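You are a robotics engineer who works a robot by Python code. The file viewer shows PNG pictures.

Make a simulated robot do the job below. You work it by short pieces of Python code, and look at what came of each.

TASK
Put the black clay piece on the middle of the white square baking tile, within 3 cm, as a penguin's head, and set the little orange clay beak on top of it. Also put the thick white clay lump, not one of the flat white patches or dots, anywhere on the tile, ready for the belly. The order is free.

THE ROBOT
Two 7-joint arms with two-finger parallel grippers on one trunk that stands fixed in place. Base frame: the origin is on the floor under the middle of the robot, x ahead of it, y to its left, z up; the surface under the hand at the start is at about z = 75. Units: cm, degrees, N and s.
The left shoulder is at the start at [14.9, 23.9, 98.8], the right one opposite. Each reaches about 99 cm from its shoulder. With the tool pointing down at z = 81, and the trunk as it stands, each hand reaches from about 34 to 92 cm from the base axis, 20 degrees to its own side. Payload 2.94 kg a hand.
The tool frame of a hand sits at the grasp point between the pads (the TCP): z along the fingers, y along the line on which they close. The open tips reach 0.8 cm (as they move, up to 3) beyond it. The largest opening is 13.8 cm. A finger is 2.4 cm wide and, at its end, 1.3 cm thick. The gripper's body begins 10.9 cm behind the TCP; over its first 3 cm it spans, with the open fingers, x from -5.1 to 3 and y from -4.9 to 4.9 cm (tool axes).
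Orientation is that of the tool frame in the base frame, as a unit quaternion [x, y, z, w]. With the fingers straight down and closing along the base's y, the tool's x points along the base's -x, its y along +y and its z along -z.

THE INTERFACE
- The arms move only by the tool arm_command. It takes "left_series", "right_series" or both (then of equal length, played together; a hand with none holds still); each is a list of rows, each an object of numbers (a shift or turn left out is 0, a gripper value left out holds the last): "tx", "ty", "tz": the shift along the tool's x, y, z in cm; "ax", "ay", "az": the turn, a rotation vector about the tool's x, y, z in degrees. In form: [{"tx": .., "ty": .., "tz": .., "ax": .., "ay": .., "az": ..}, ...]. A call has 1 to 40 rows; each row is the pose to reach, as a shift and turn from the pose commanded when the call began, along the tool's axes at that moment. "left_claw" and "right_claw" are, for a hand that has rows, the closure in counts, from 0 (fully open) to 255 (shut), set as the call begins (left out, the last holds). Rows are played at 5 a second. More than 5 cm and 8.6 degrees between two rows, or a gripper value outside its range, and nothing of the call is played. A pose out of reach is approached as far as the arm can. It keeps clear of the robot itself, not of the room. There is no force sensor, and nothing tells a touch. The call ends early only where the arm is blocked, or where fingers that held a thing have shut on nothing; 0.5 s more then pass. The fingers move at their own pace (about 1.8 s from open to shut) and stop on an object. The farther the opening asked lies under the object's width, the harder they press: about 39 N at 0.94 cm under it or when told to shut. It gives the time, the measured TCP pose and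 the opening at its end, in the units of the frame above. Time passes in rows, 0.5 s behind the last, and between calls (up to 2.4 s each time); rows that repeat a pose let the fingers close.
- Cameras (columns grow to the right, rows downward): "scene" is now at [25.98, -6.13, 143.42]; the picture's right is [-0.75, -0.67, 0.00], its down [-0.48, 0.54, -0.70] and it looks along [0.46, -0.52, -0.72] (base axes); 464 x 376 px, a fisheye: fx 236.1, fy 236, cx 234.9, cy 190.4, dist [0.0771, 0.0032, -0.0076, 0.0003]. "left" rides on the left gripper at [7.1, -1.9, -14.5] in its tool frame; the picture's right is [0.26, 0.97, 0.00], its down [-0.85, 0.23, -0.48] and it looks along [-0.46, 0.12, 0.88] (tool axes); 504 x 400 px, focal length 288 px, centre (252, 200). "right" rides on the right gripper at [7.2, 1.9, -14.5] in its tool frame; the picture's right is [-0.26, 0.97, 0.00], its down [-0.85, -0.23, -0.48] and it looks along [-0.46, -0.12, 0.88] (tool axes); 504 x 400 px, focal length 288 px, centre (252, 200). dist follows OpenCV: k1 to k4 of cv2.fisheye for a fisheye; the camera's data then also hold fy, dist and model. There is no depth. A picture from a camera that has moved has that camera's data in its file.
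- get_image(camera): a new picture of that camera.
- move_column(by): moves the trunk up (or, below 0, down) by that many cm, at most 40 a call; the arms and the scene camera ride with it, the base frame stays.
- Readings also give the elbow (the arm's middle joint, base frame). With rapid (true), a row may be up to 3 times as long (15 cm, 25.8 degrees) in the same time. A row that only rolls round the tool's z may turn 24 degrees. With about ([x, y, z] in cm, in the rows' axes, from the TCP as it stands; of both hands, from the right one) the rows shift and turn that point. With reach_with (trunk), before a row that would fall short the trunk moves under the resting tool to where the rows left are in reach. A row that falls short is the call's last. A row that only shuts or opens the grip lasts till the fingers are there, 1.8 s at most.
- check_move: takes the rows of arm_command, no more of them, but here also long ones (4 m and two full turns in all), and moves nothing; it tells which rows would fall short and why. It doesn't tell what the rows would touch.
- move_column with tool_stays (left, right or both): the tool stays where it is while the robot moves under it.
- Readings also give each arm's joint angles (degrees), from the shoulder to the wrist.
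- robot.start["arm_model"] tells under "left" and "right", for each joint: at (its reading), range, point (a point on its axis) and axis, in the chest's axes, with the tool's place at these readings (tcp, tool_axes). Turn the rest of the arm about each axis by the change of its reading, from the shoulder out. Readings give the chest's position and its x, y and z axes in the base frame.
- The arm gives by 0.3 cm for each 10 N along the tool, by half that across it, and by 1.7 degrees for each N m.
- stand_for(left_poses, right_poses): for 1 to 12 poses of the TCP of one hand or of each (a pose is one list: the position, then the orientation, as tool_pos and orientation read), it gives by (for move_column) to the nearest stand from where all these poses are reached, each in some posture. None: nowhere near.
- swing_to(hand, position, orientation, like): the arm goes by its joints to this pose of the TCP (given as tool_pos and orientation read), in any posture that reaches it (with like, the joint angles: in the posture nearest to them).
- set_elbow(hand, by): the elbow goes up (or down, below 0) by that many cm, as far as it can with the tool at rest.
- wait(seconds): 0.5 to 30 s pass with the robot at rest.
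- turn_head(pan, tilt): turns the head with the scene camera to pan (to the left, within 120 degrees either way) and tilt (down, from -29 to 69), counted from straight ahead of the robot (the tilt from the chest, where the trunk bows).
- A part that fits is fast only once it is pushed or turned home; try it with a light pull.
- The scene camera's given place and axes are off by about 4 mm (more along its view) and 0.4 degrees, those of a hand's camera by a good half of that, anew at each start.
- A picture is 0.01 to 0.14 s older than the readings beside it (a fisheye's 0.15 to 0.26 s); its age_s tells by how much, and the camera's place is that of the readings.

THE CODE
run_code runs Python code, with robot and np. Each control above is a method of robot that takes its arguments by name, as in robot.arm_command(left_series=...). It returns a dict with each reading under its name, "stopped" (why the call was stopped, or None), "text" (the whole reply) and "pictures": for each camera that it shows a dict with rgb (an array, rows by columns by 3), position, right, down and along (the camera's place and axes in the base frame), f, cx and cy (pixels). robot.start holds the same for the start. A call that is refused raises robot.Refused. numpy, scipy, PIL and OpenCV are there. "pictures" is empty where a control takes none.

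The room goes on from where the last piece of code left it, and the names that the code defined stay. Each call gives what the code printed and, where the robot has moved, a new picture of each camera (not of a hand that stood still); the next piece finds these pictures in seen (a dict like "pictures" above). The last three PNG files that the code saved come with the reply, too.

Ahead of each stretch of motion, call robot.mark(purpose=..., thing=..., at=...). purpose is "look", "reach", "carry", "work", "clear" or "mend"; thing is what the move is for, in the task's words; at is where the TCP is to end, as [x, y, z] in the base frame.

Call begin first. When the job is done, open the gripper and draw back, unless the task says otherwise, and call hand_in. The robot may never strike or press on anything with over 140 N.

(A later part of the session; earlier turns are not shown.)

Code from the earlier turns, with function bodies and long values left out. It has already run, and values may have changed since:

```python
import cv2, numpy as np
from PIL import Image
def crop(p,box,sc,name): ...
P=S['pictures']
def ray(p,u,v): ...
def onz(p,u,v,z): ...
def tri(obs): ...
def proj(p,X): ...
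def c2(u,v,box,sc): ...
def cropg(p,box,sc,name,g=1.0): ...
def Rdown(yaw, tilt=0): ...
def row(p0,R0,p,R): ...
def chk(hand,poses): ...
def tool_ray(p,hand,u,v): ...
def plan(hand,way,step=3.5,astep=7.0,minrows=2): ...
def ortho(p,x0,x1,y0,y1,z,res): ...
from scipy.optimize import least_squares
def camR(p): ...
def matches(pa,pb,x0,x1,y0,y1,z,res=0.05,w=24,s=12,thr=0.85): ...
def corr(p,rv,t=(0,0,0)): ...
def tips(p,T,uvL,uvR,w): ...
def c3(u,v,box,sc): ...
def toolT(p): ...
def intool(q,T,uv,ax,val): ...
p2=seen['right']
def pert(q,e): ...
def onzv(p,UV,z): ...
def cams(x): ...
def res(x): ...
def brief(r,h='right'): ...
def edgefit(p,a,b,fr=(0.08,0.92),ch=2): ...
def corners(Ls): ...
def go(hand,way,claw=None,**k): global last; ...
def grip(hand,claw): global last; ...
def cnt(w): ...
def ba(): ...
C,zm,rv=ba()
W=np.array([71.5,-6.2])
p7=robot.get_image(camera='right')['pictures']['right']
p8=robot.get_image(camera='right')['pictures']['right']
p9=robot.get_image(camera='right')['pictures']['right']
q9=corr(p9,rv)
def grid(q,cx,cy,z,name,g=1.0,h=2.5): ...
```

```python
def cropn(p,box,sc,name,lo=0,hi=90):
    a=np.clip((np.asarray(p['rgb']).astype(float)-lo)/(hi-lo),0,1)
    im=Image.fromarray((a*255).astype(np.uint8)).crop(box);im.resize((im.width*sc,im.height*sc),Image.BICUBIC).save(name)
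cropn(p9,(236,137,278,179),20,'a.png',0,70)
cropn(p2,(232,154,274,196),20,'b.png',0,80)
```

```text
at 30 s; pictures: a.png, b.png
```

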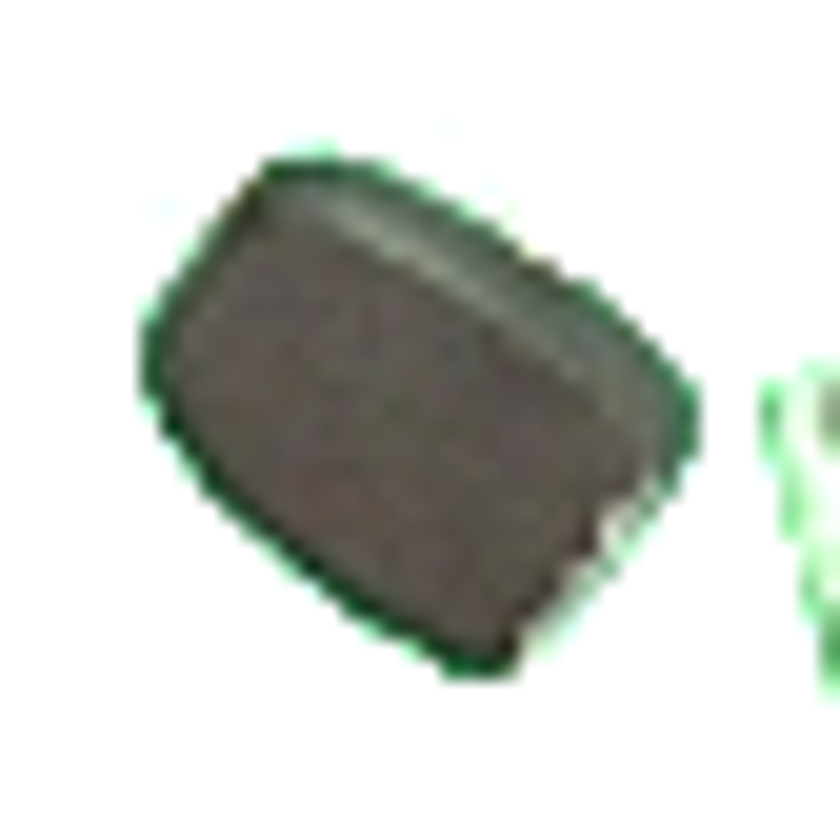

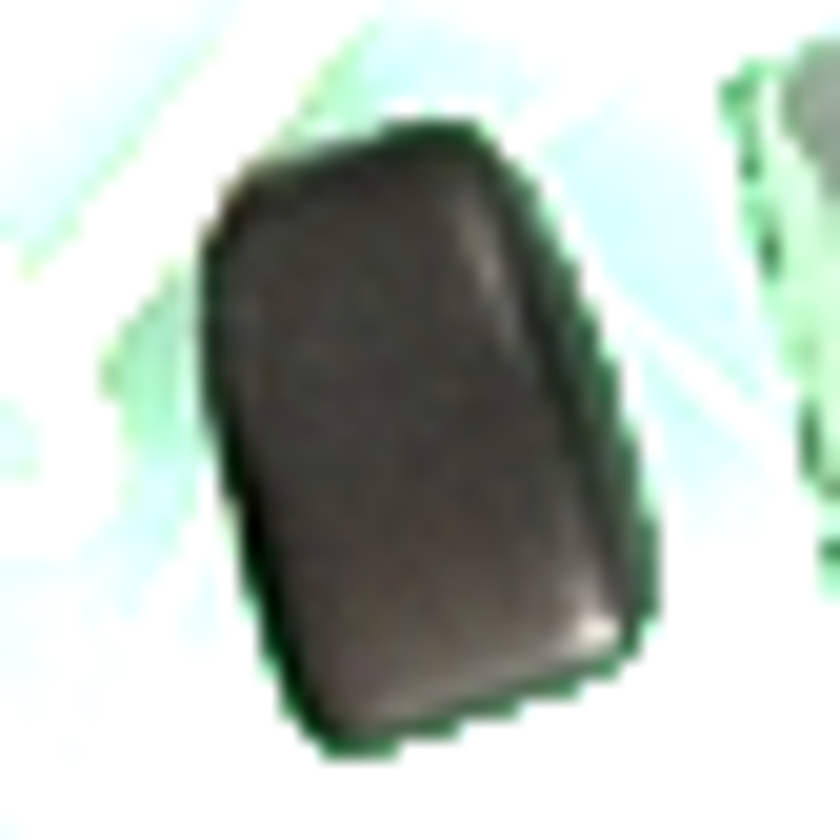

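```python
robot.mark(purpose='reach',thing='black clay piece',at=[76.03,-57.77,77.95])
r=go('right',[([76.03,-57.77,80.6],Rdown(-36)),([76.03,-57.77,79.6],Rdown(-41))],step=1.5,astep=7)
p10=robot.get_image(camera='right')['pictures']['right'];T=toolT(p10);print(T[0])
q10=corr(p10,rv);grid(q10,76,-58,75.7,'a.png',0.55,2.5)
FC=np.array([-0.18,-0.17,2.6]);print('finger centre',T[0]+T[1].apply(FC))
cropg(p10,(200,140,310,220),10,'b.png',0.6)
```

```text
11 rows
t 32.9 stopped None [75.86, -57.78, 79.63] [0.35, 0.937, -0.001, -0.002] w 3.62 [97.1, 73.2, -74.0, 56.1, 97.4, -93.3, 46.0] [40.81, -50.96, 103.02]
[ 75.82 -57.92  79.85]
finger centre [ 75.84 -58.17  77.25]
at 33 s; pictures: scene, right, a.png, b.png
```

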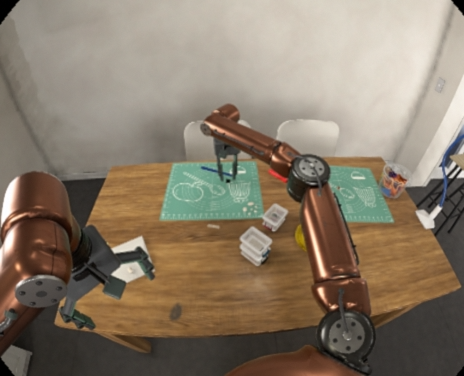

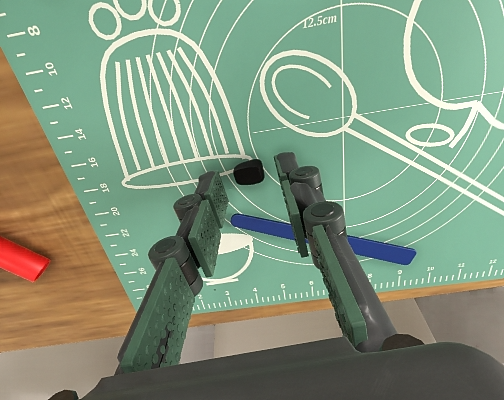

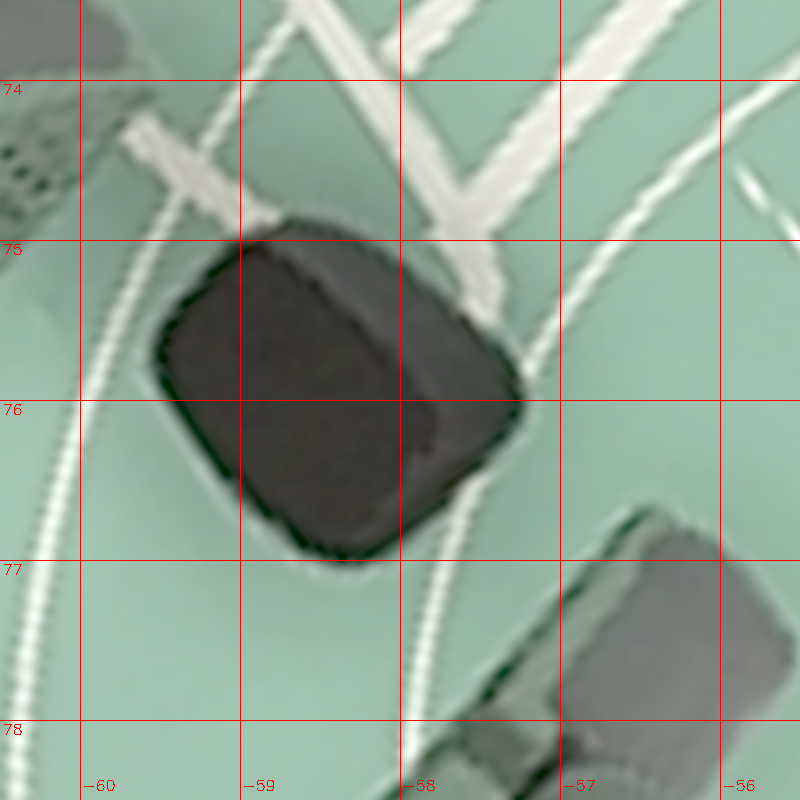

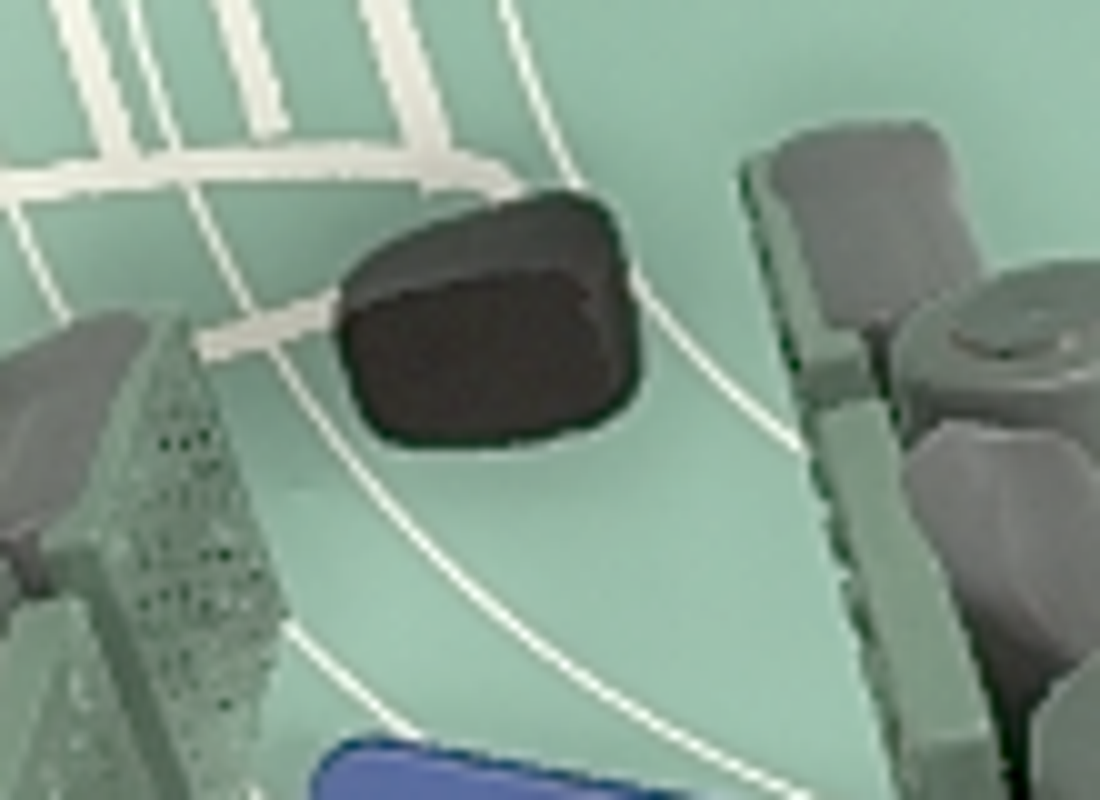

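```python
BK=np.array([76.12,-57.93])
r=go('right',[([*BK,77.9],Rdown(-41))],step=0.9)
r=grip('right',225)
p11=robot.get_image(camera='right')['pictures']['right'];T=toolT(p11);print(T[0])
cropg(p11,(200,140,310,220),10,'b.png',0.6)
```

```text
3 rows
t 33.9 stopped None [76.03, -58.06, 78.08] [0.349, 0.937, -0.001, -0.001] w 3.68 [95.6, 72.7, -73.8, 55.7, 97.3, -91.9, 45.7] [40.87, -50.85, 102.35]
t 34.7 stopped None [76.08, -57.83, 77.98] [0.349, 0.937, 0.0, 0.0] w 1.74 [95.5, 72.6, -73.7, 55.6, 97.3, -91.8, 45.6] [40.8, -50.84, 102.03]
[ 76.   -57.92  78.05]
at 35 s; pictures: scene, right, b.png
```

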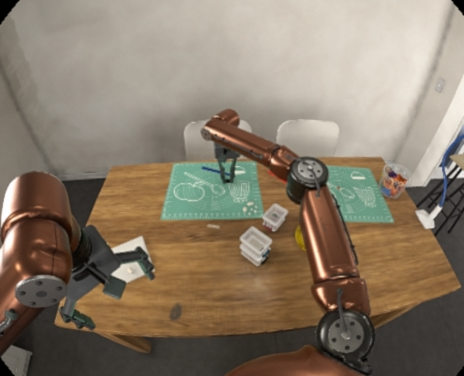

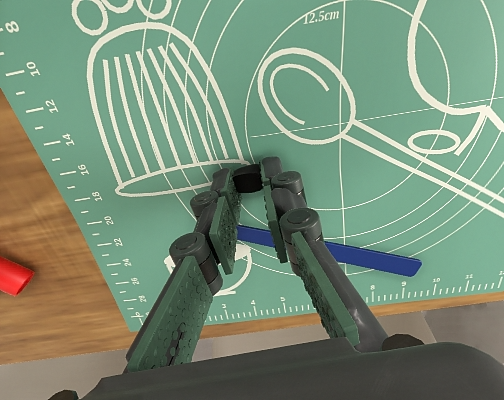

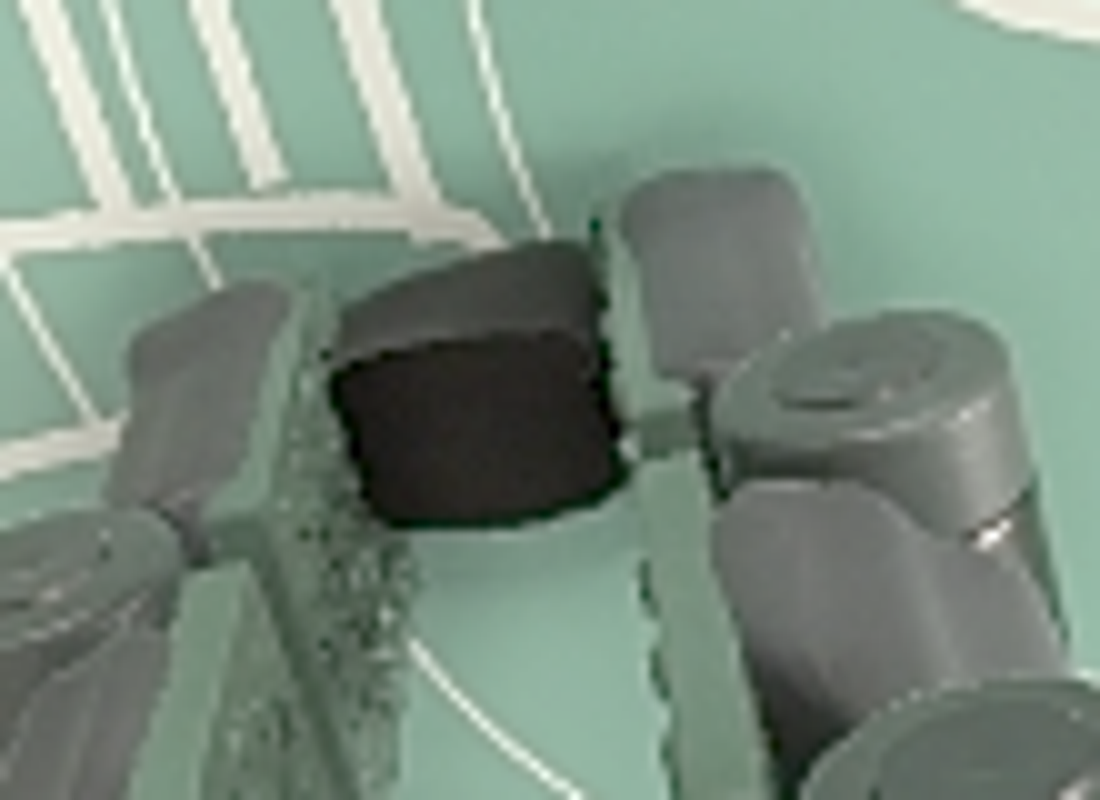

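```python
robot.mark(purpose='carry',thing='black clay piece',at=[75.5,-7.5,78.4])
r=go('right',[([*BK,80.0],Rdown(-41))],step=1.2)
p=robot.get_image(camera='right')['pictures']['right'];d=np.asarray(p['rgb'])[186:191,240:252].mean();print('dark',d)
TC=np.array([75.5,-7.5])
if d<50:
    r=go('right',[([76.1,-56.5,82.3],Rdown(-41)),([76.05,-51,84],Rdown(-39)),([75.6,-16,84],Rdown(-22)),([75.5,-9.5,83],Rdown(-18.5)),([*TC,80.5],Rdown(-18))],step=2.8)
p12=robot.get_image(camera='right')['pictures']['right'];print(toolT(p12)[0])
cropg(p12,(200,140,310,220),10,'b.png',0.6)
```

```text
t: 36.6
left_tool_pos: [51.01, -0.83, 101.1]
left_orientation: [-0.001, 1.0, 0.001, -0.001]
left_width: 13.8
left_joint angles: [118.1, 41.3, -44.4, 108.9, 119.1, -115.1, 104.7]
left_elbow: [49.85, 30.9, 110.75]
right_tool_pos: [76.05, -57.95, 80.06]
right_orientation: [0.349, 0.937, 0.0, -0.001]
right_width: 1.61
right_joint angles: [97.1, 72.6, -73.1, 54.6, 96.9, -94.0, 45.2]
right_elbow: [40.97, -50.6, 103.14]
right joints allow a turn about the tool's z of: [120.0, -210.0]
trunk travel left (down, up): [-14.0, 59.4]
chest position: [10.38, 0.04, 96.86]
chest axes: [[0.9581, 0.0001, -0.2865], [0.0, 1.0, 0.0003], [0.2865, -0.0003, 0.9581]]
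head pan, tilt: [-48.3, 45.9]
stopped in row 3 (right hand): the held thing left the tool; the commanded pose is now the measured one
3 rows
t 36.6 stopped stopped in row 3 (right hand): the held thing left the tool; the commanded pose is now the measured one [76.05, -57.95, 80.06] [0.349, 0.937, 0.0, -0.001] w 1.61 [97.1, 72.6, -73.1, 54.6, 96.9, -94.0, 45.2] [40.97, -50.6, 103.14]
dark 104.23333333333333
[ 76.09 -57.9   80.  ]
at 37 s; pictures: scene, right, b.png
```

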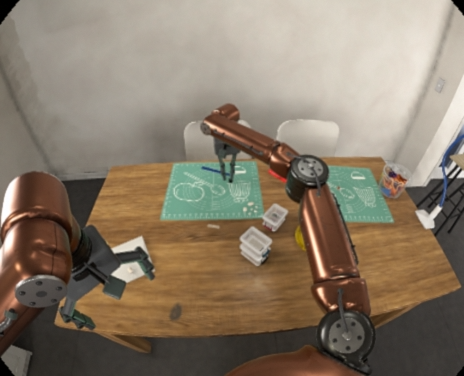

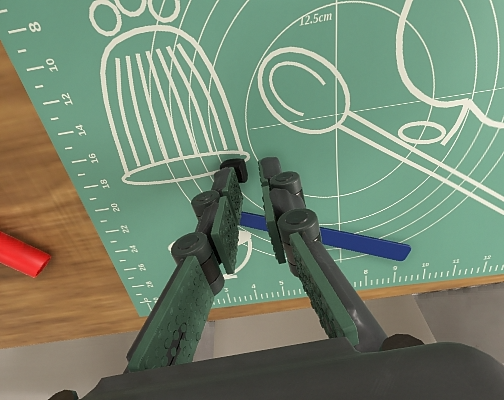

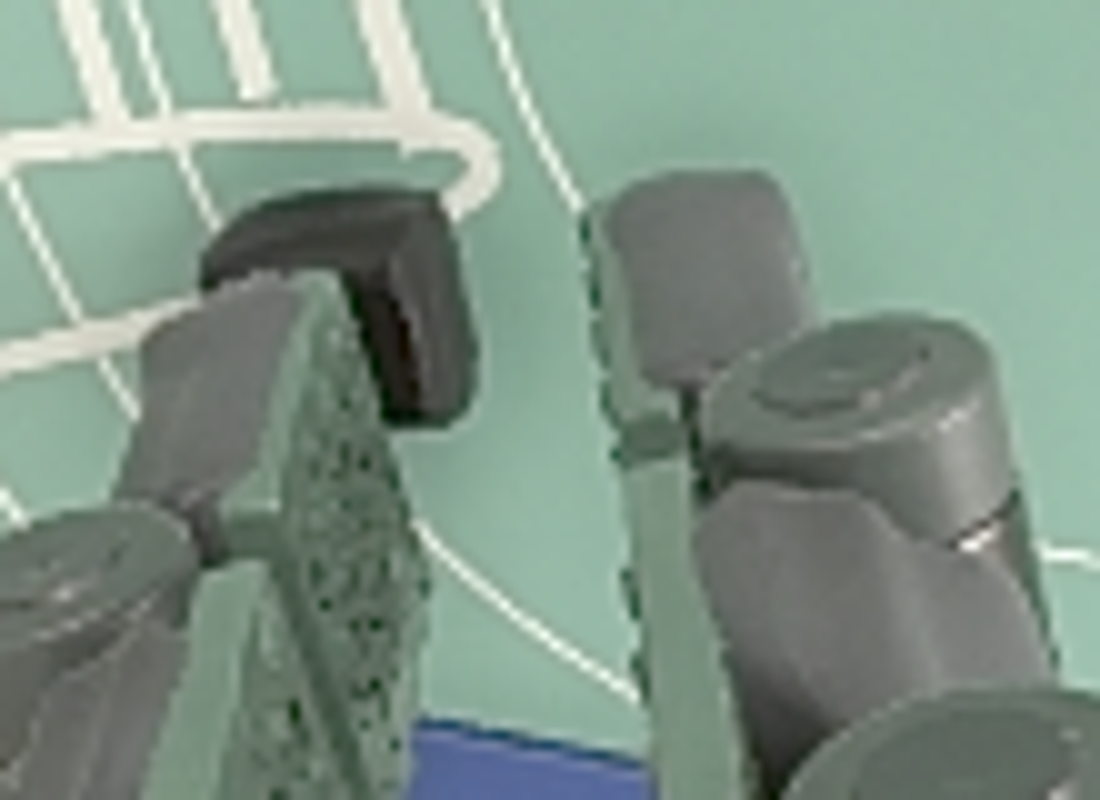

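```python
q12=corr(p12,rv);T=toolT(p12);c=onz(q12,*c3(340,312,(200,140),10),75.65);fc=T[0]+T[1].apply(FC);print(c,fc)
BK=BK+(c-fc)[:2];print(BK)
robot.mark(purpose='mend',thing='black clay piece',at=[*BK,77.65])
r=go('right',[([*BK,79.5],Rdown(-41))],claw=cnt(3.3),step=0.7)
p13=robot.get_image(camera='right')['pictures']['right'];T=toolT(p13);print(T[0],'finger centre',T[0]+T[1].apply(FC))
q13=corr(p13,rv);grid(q13,75.5,-59,75.65,'a.png',0.55,2.5)
cropn(p13,(226,150,272,196),20,'b.png',0,110)
```

```text
[ 75.27 -58.94  75.65] [ 76.11 -58.14  77.4 ]
[ 75.28 -58.73]
3 rows
t 37.7 stopped None [75.35, -58.65, 79.43] [0.351, 0.936, 0.0, -0.002] w 3.28 [96.0, 73.9, -72.9, 56.1, 97.2, -93.4, 45.1] [40.55, -51.54, 102.98]
[ 75.28 -58.76  79.45] finger centre [ 75.3  -59.    76.85]
at 38 s; pictures: scene, right, a.png, b.png
```

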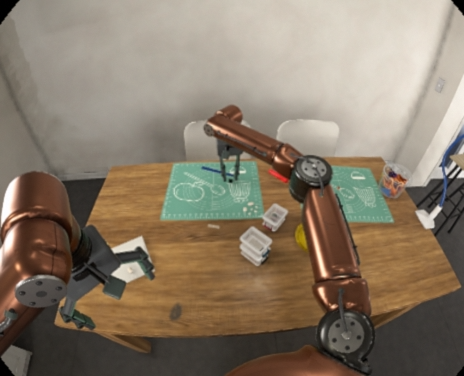

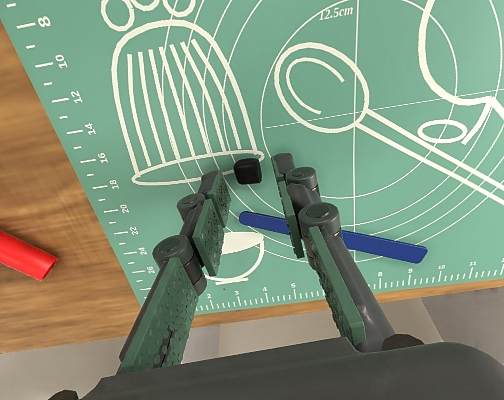

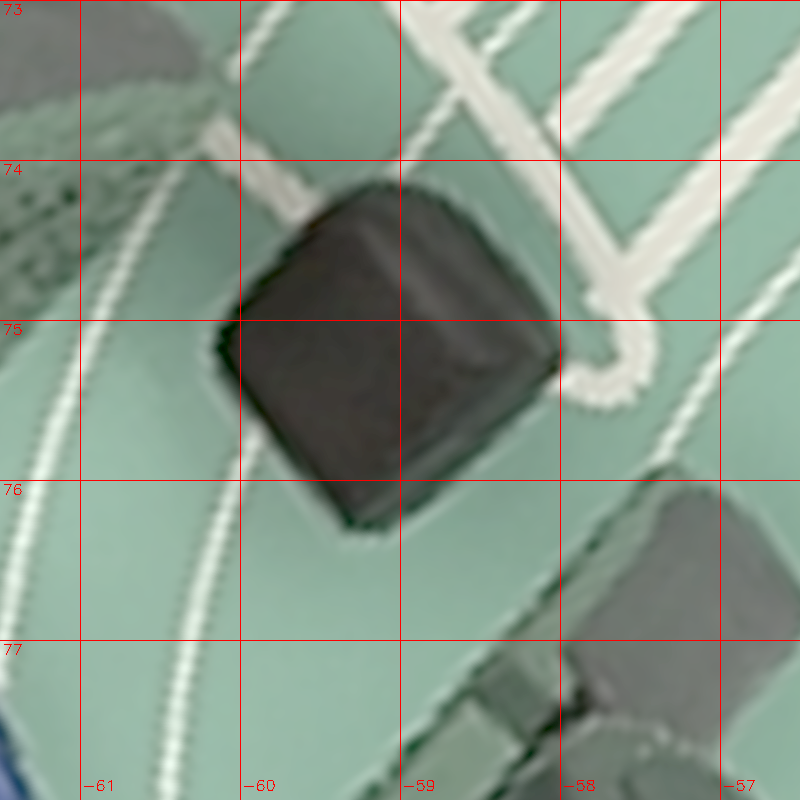

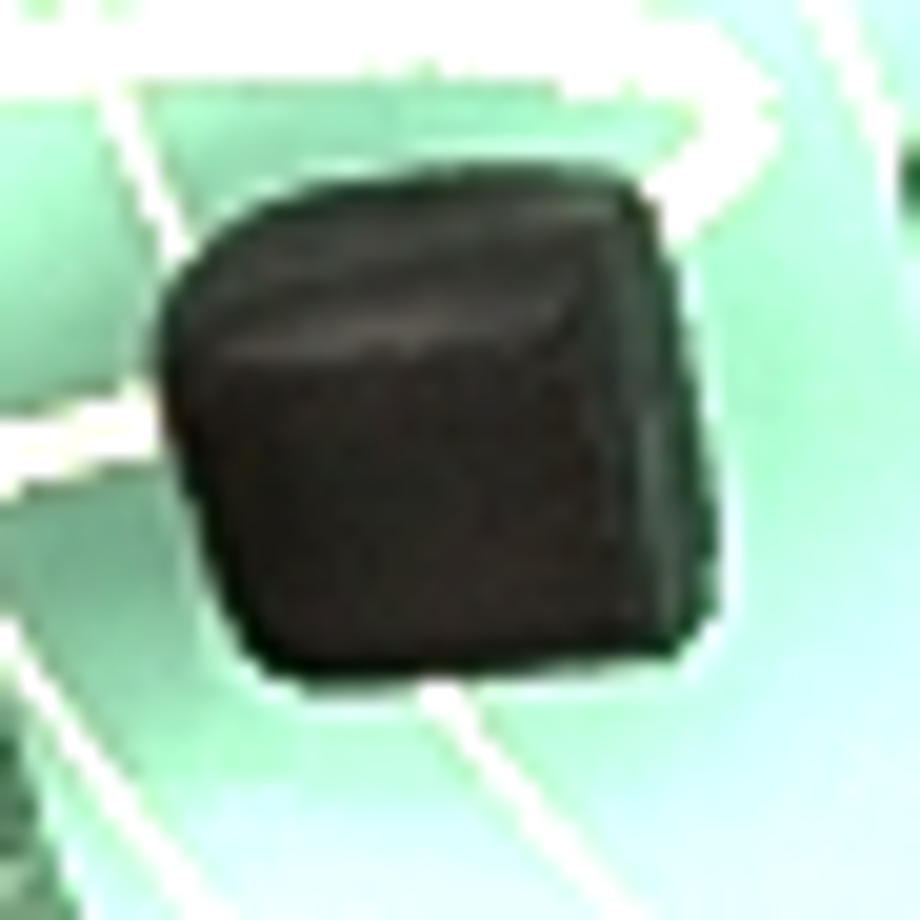

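```python
BK=BK+[-0.05,-0.06]
robot.mark(purpose='mend',thing='black clay piece',at=[*BK,77.65])
r=go('right',[([*BK,77.65],Rdown(-45))],step=0.7)
p14=robot.get_image(camera='right')['pictures']['right'];T=toolT(p14);print(T[0],'finger centre',T[0]+T[1].apply(FC))
cropg(p14,(200,140,310,220),10,'b.png',0.7)
Mx,A,B=matches(p13,p14,62,92,-76,-40,75.12);print(len(Mx))
def relpose(pa,pb,M,z=75.12):
    qa=corr(pa,rv);qb=corr(pb,rv);Xa=onzv(qa,[m[0] for m in M],z)
    o=least_squares(lambda e:((Xa-onzv(pert(qb,e),[m[1] for m in M],z))[:,:2]).ravel(),np.zeros(6),loss='soft_l1',f_scale=0.02);return o.x
print(relpose(p13,p14,Mx))
```

```text
6 rows
t 39.2 stopped None [75.23, -58.69, 78.04] [0.383, 0.924, 0.0, 0.001] w 3.28 [94.4, 74.2, -72.6, 57.3, 97.1, -91.7, 49.6] [40.11, -51.85, 102.42]
[ 75.15 -58.76  78.16] finger centre [ 75.16 -59.01  75.56]
41
[-0.02 -0.04 -0.02 -0.02 -0.05  0.2 ]
at 39 s; pictures: scene, right, b.png
```

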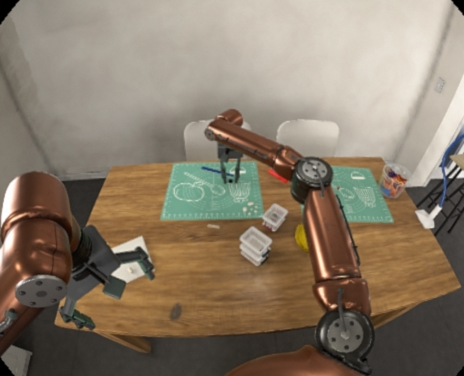

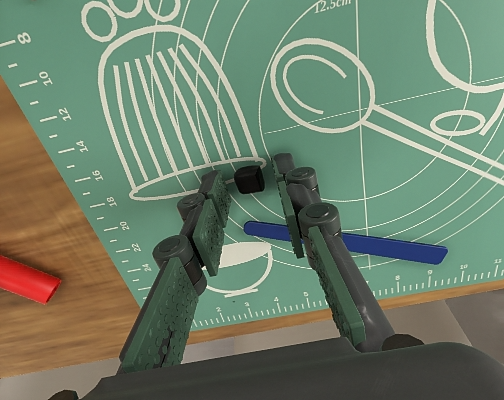

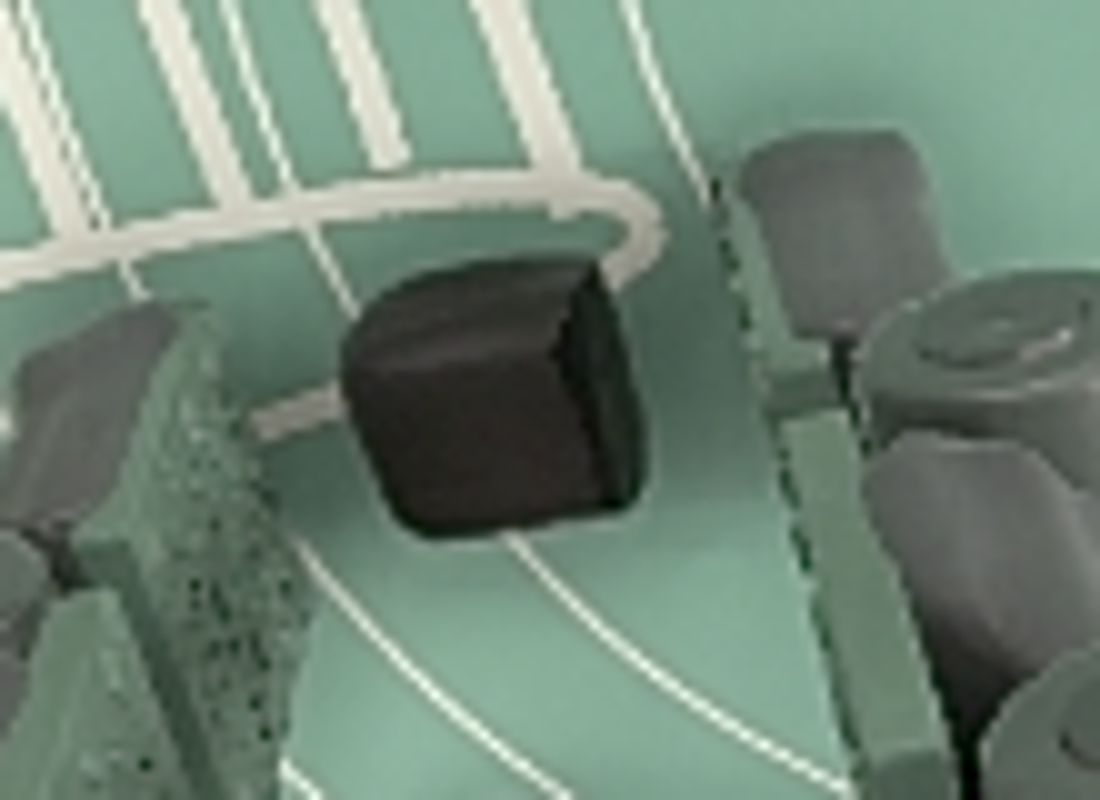

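```python
FC=np.array([-0.33,-0.2,2.98])
q14=corr(p14,rv);c=onz(q14,*c3(497,398,(200,140),10),75.7);fc=T[0]+T[1].apply(FC);print(c,fc)
BK=BK+(c-fc)[:2]
robot.mark(purpose='mend',thing='black clay piece',at=[*BK,78.25])
r=go('right',[([*BK,78.25],Rdown(-45))],step=0.7)
r=grip('right',232)
p15=robot.get_image(camera='right')['pictures']['right'];T=toolT(p15);print(T[0])
cropg(p15,(200,140,310,220),10,'b.png',0.6)
```

```text
[ 75.15 -59.02  75.7 ] [ 75.25 -59.13  75.18]
2 rows
t 40.2 stopped None [75.15, -58.59, 78.19] [0.384, 0.923, 0.001, -0.002] w 3.28 [94.5, 74.4, -72.5, 57.6, 97.1, -92.2, 50.1] [40.21, -51.91, 102.41]
t 41.0 stopped None [75.18, -58.58, 78.21] [0.384, 0.923, 0.001, -0.002] w 1.32 [94.6, 74.3, -72.5, 57.5, 97.1, -92.2, 50.0] [39.9, -51.84, 102.42]
[ 75.14 -58.66  78.33]
at 41 s; pictures: scene, right, b.png
```

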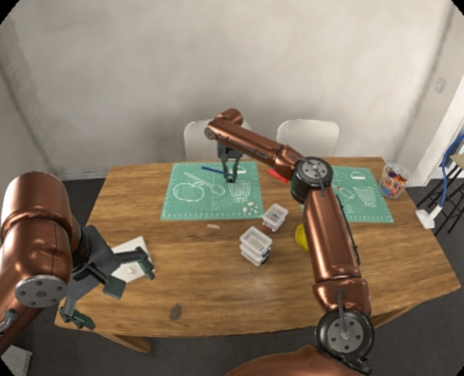

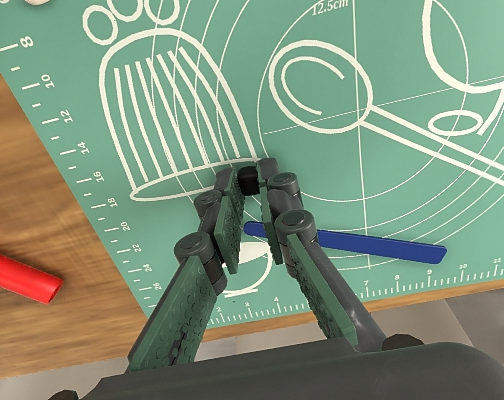

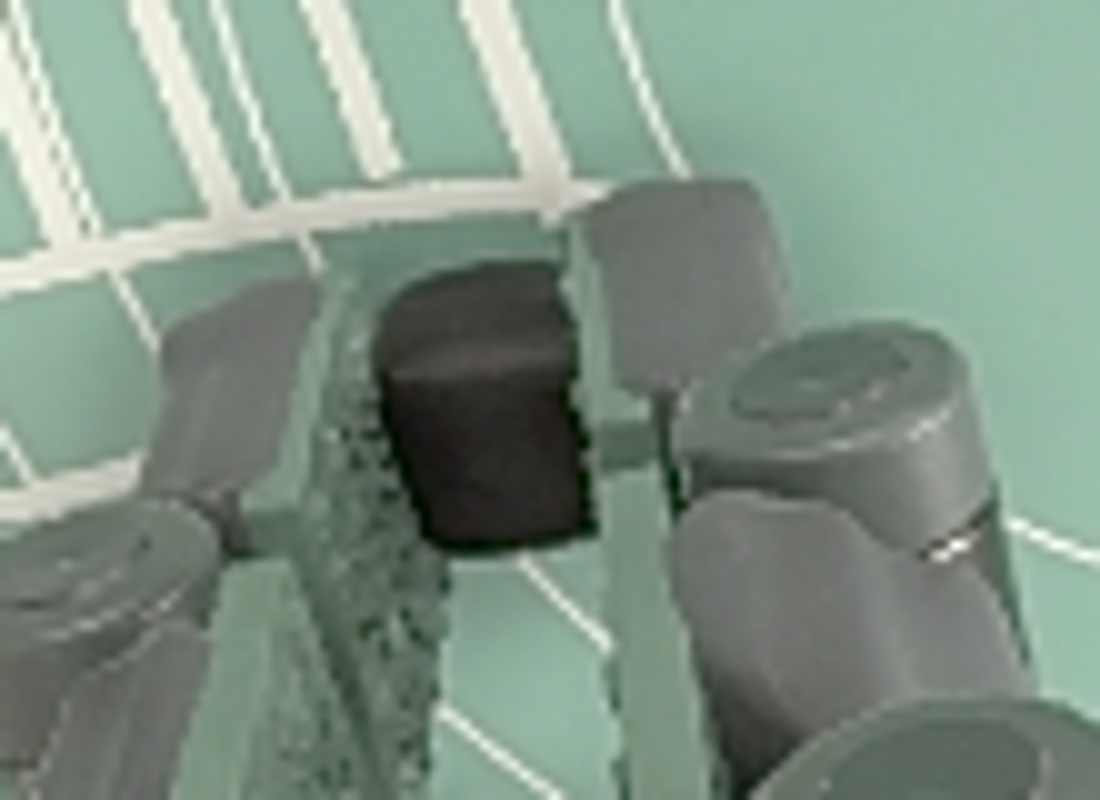

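```python
robot.mark(purpose='carry',thing='black clay piece',at=[75.5,-7.5,78.72])
r=go('right',[([*BK,79.8],Rdown(-45))],step=0.7)
p=robot.get_image(camera='right')['pictures']['right'];d=np.asarray(p['rgb'])[188:193,245:255].mean();print('dark',d)
cropg(p,(200,140,310,220),10,'a.png',0.6)
if d<50 and not r['stopped']:
    r=go('right',[([75.15,-57.5,81.2],Rdown(-45)),([75.2,-53,82],Rdown(-43)),([75.45,-14,82],Rdown(-21)),([75.5,-9,81.5],Rdown(-18.5)),([*TC,80.0],Rdown(-18))],step=2.6)
p16=robot.get_image(camera='right')['pictures']['right'];print(toolT(p16)[0])
cropg(p16,(200,140,310,220),10,'b.png',0.6)
```

```text
6 rows
t 42.5 stopped None [75.1, -58.68, 79.62] [0.384, 0.923, 0.001, -0.002] w 1.25 [95.7, 74.5, -72.0, 57.1, 96.9, -93.8, 49.8] [39.74, -51.88, 102.99]
dark 7.266666666666667
24 rows
t 47.8 stopped None [75.51, -7.32, 79.94] [0.16, 0.987, 0.002, 0.001] w 1.25 [107.4, 43.1, -72.3, 82.3, 96.7, -93.5, 81.2] [51.02, -33.64, 102.97]
[75.45 -7.35 80.02]
at 48 s; pictures: scene, right, a.png, b.png
```

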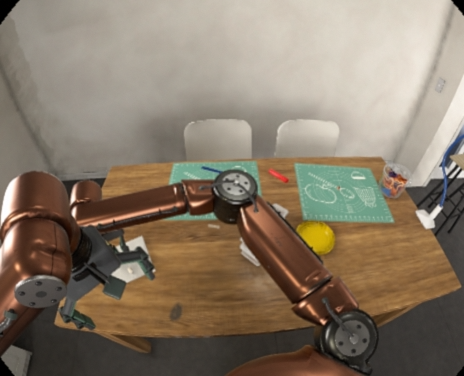

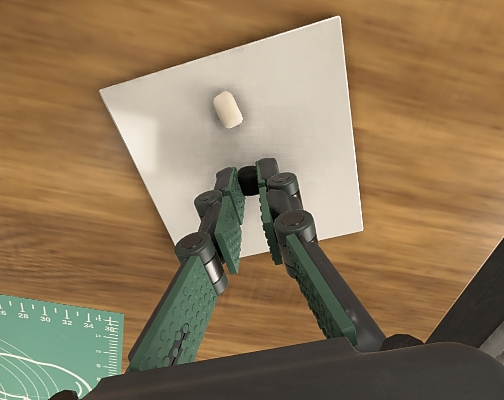

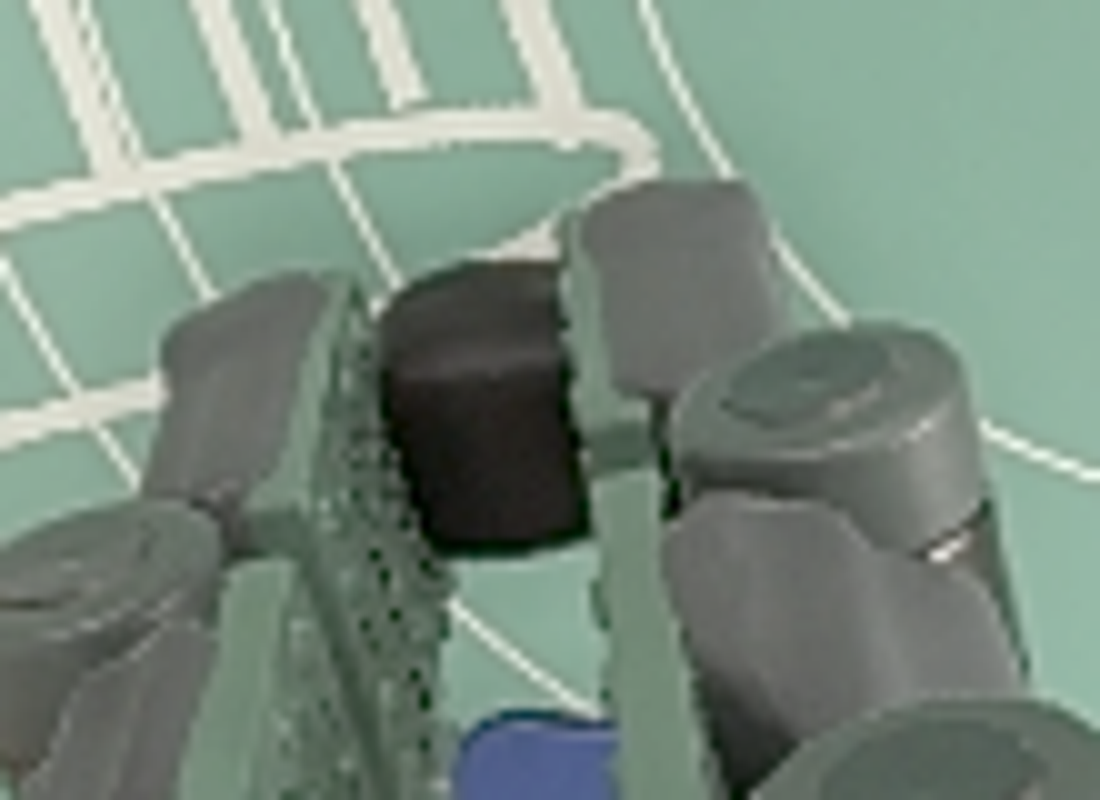

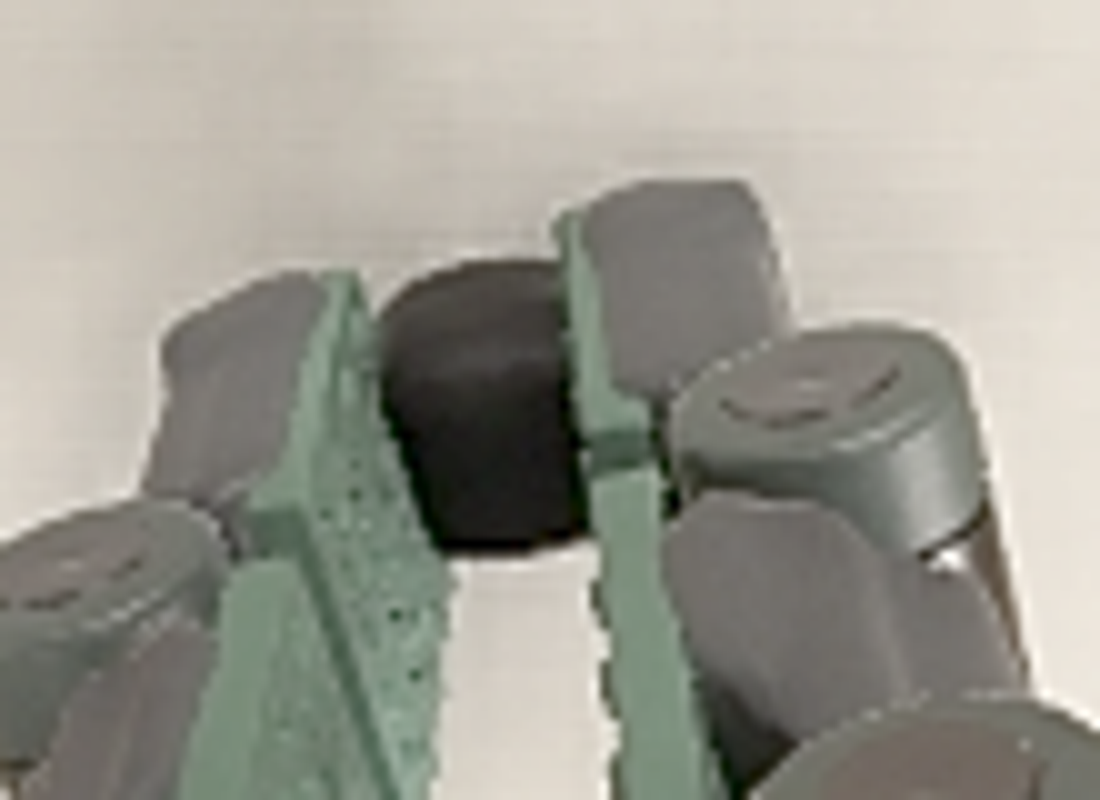

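```python
q16=corr(p16,rv);T=toolT(p16)
cr=[(99,90),(340,15),(363,231),(185,266)]
C16=corners([edgefit(p16,cr[0],cr[1]),edgefit(p16,cr[1],cr[2]),edgefit(p16,cr[2],cr[3],(0.03,0.23)),edgefit(p16,cr[3],cr[0],(0.25,0.95))])
Y=onzv(q16,C16,75.55);print(Y,(Y[0]+Y[2])/2,np.linalg.norm(Y-np.roll(Y,1,0),axis=1),T[0]+T[1].apply(FC))
TC=np.array([75.4,-7.55])
robot.mark(purpose='carry',thing='black clay piece',at=[*TC,78.63])
r=go('right',[([*TC,78.63],Rdown(-18))],step=0.6)
robot.mark(purpose='clear',thing='black clay piece',at=[*TC,82])
r=grip('right',cnt(3.2))
p17=robot.get_image(camera='right')['pictures']['right'];print(toolT(p17)[0])
cropg(p17,(200,140,310,220),10,'b.png',0.6)
```

```text
[[ 66.06 -12.45  75.55]
 [ 70.78   1.73  75.55]
 [ 85.05  -3.    75.55]
 [ 80.32 -17.28  75.55]] [75.55 -7.73 75.55] [15.05 14.95 15.04 15.05] [75.71 -7.63 77.04]
6 rows
t 49.3 stopped None [75.44, -7.39, 78.65] [0.16, 0.987, 0.003, 0.001] w 1.25 [106.3, 43.1, -72.6, 82.8, 95.9, -92.6, 81.3] [50.97, -33.73, 102.1]
t 50.1 stopped None [75.55, -7.46, 78.65] [0.155, 0.988, 0.0, -0.003] w 3.13 [106.4, 42.6, -72.7, 82.2, 96.0, -93.0, 80.5] [51.03, -33.83, 102.41]
[75.44 -7.46 78.71]
at 50 s; pictures: scene, right, b.png
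```

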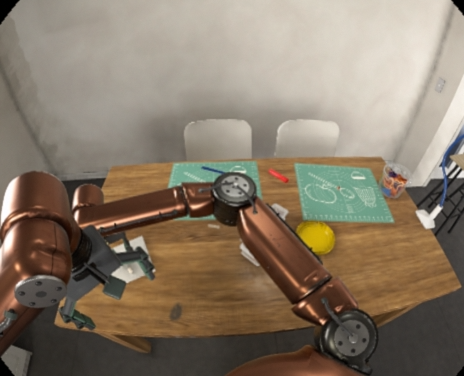

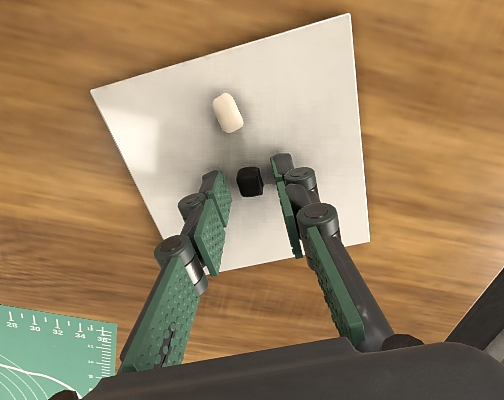

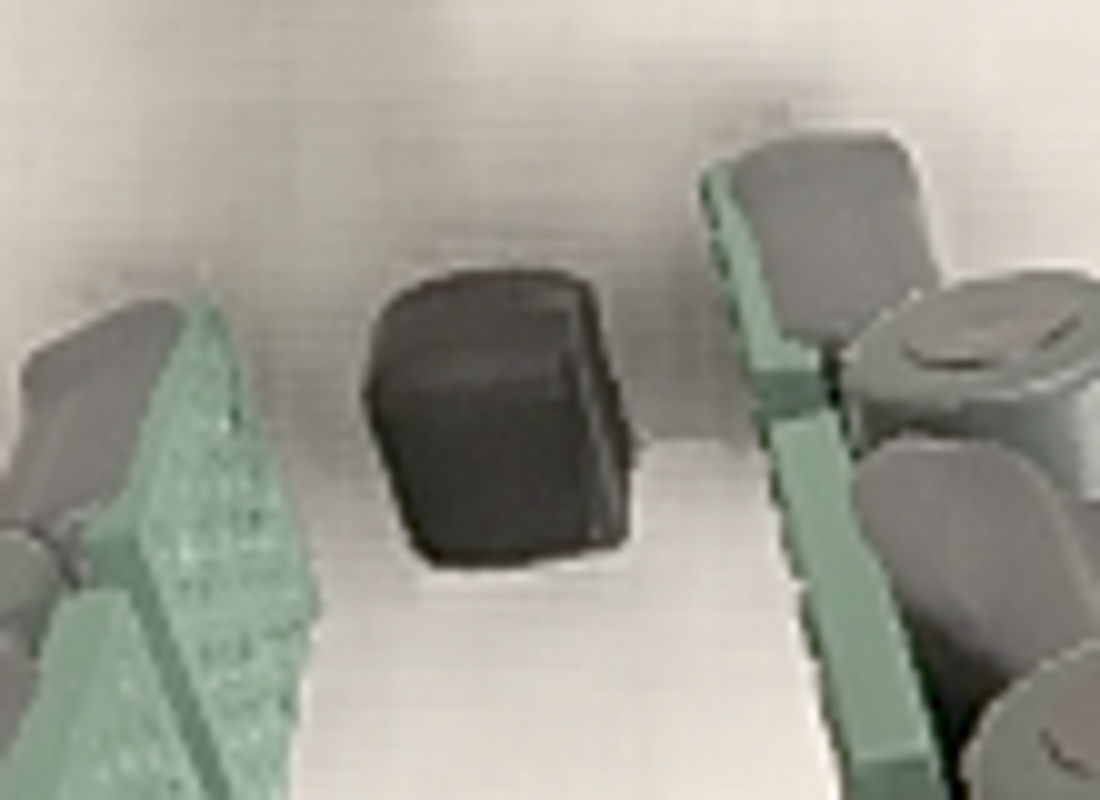

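```python
q0=corr(P['right'],rv);sc=P['scene']
for a,b in [((736,262),(183,555)),((330,945),(110,105)),((240,753),(228,185))]:
    A_=onz(q0,*c3(*a,(0,0),4),75.1);B_=onz(sc,*c2(*b,(280,150),8),75.1);print(A_,B_,A_-B_)
print('beak',onz(sc,*c2(467,305,(280,150),8),75.5))
print('stack',tri([(q0,438,93),(sc,*c2(762,435,(100,140),5))]),tri([(q0,378,104),(sc,*c2(858,508,(100,140),5))]))
print('small',tri([(q0,236,149),(sc,*c2(875,320,(100,140),5))]),tri([(q0,297,131),(sc,*c2(812,385,(100,140),5))]))
print('cup',onz(sc,391,195,75))
way=[([75.4,-7.7,81.5],Rdown(-18)),([75,-11,83.7],Rdown(-18)),([73,-22,86],Rdown(-20)),([68,-46,91],Rdown(-30)),([59,-68,91],Rdown(-42)),([45,-81.5,88],Rdown(-52)),([38,-85.5,83.5],Rdown(-55))]
chk('right',way)
```

```text
[ 41.7  -61.32  75.1 ] [ 41.65 -61.17  75.1 ] [ 0.04 -0.15  0.  ]
[ 61.7  -87.65  75.1 ] [ 61.66 -87.    75.1 ] [ 0.03 -0.65  0.  ]
[ 52.73 -86.19  75.1 ] [ 52.91 -85.55  75.1 ] [-0.18 -0.65  0.  ]
beak [ 38.02 -85.67  75.5 ]
stack (array([ 48.78, -38.16,  89.04]), [0.7, 0.7]) (array([ 46.55, -41.45,  83.71]), [3.86, 3.86])
small (array([ 52.67, -57.68,  78.58]), [0.18, 0.18]) (array([ 52.31, -49.51,  79.07]), [0.17, 0.17])
cup [ 16.17 -99.75  75.  ]
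every row is in reach
at 50 s; pictures: scene
```

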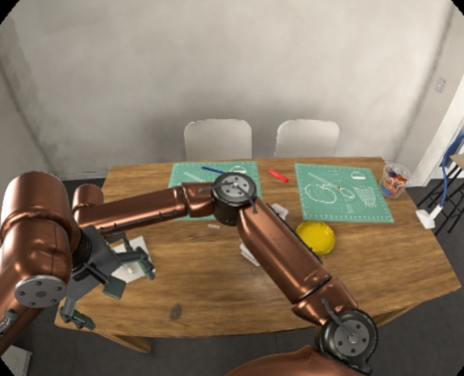

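```python
robot.mark(purpose='clear',thing='black clay piece',at=[73.3,-21,83.5])
r=go('right',[([75.4,-7.6,81.2],Rdown(-18)),([75,-10.5,82.8],Rdown(-18)),([73.3,-21,83.5],Rdown(-18))],step=2.8)
p18=robot.get_image(camera='right')['pictures']['right']
robot.mark(purpose='reach',thing='little orange clay beak',at=[37.9,-86.1,78.25])
r=go('right',[([68.5,-46,86],Rdown(-28)),([60,-67,87],Rdown(-40)),([50,-78,86.5],Rdown(-48)),([41,-84.4,85],Rdown(-53)),([37.9,-86.1,82.5],Rdown(-55))])
p19=robot.get_image(camera='right')['pictures']['right'];T=toolT(p19);print(T[0],T[0]+T[1].apply(FC))
q19=corr(p19,rv);grid(q19,38,-86.3,75.5,'a.png',1.0,2.5)
Image.fromarray(np.asarray(p18['rgb']).astype(np.uint8)).save('b.png')
```

```text
9 rows
t 52.4 stopped None [73.34, -21.07, 83.43] [0.155, 0.988, 0.0, -0.001] w 3.13 [105.7, 60.8, -70.5, 92.5, 100.4, -95.8, 73.9] [46.02, -44.18, 105.27]
26 rows
t 58.1 stopped None [37.97, -86.17, 82.54] [0.463, 0.886, 0.002, -0.002] w 3.13 [84.0, 119.1, -85.2, 68.1, 115.0, -85.1, 22.7] [13.89, -59.99, 110.11]
[ 37.79 -86.21  82.43] [ 37.8  -86.58  79.45]
at 58 s; pictures: scene, right, a.png, b.png
```

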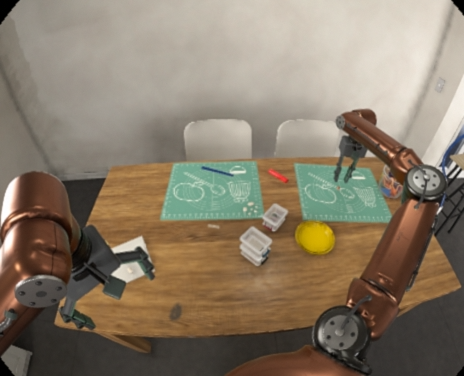

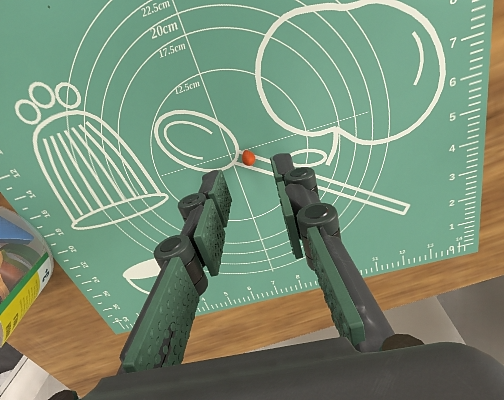

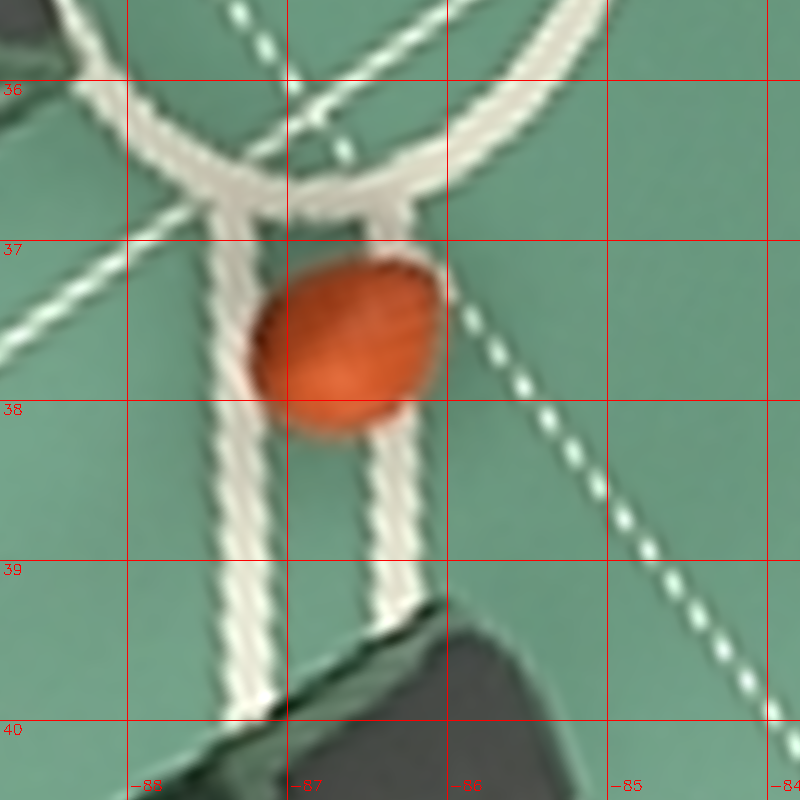

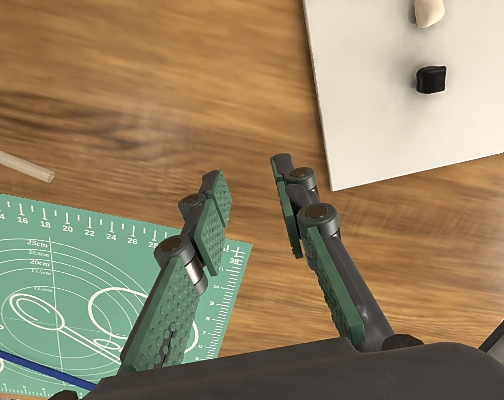

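```python
cropg(p19,(234,143,264,173),28,'a.png',0.9)
cropn(p18,(410,58,454,102),20,'b.png',0,110)
cropn(p17,(228,160,272,204),20,'c.png',0,70)
```

```text
at 58 s; pictures: a.png, b.png, c.png
```

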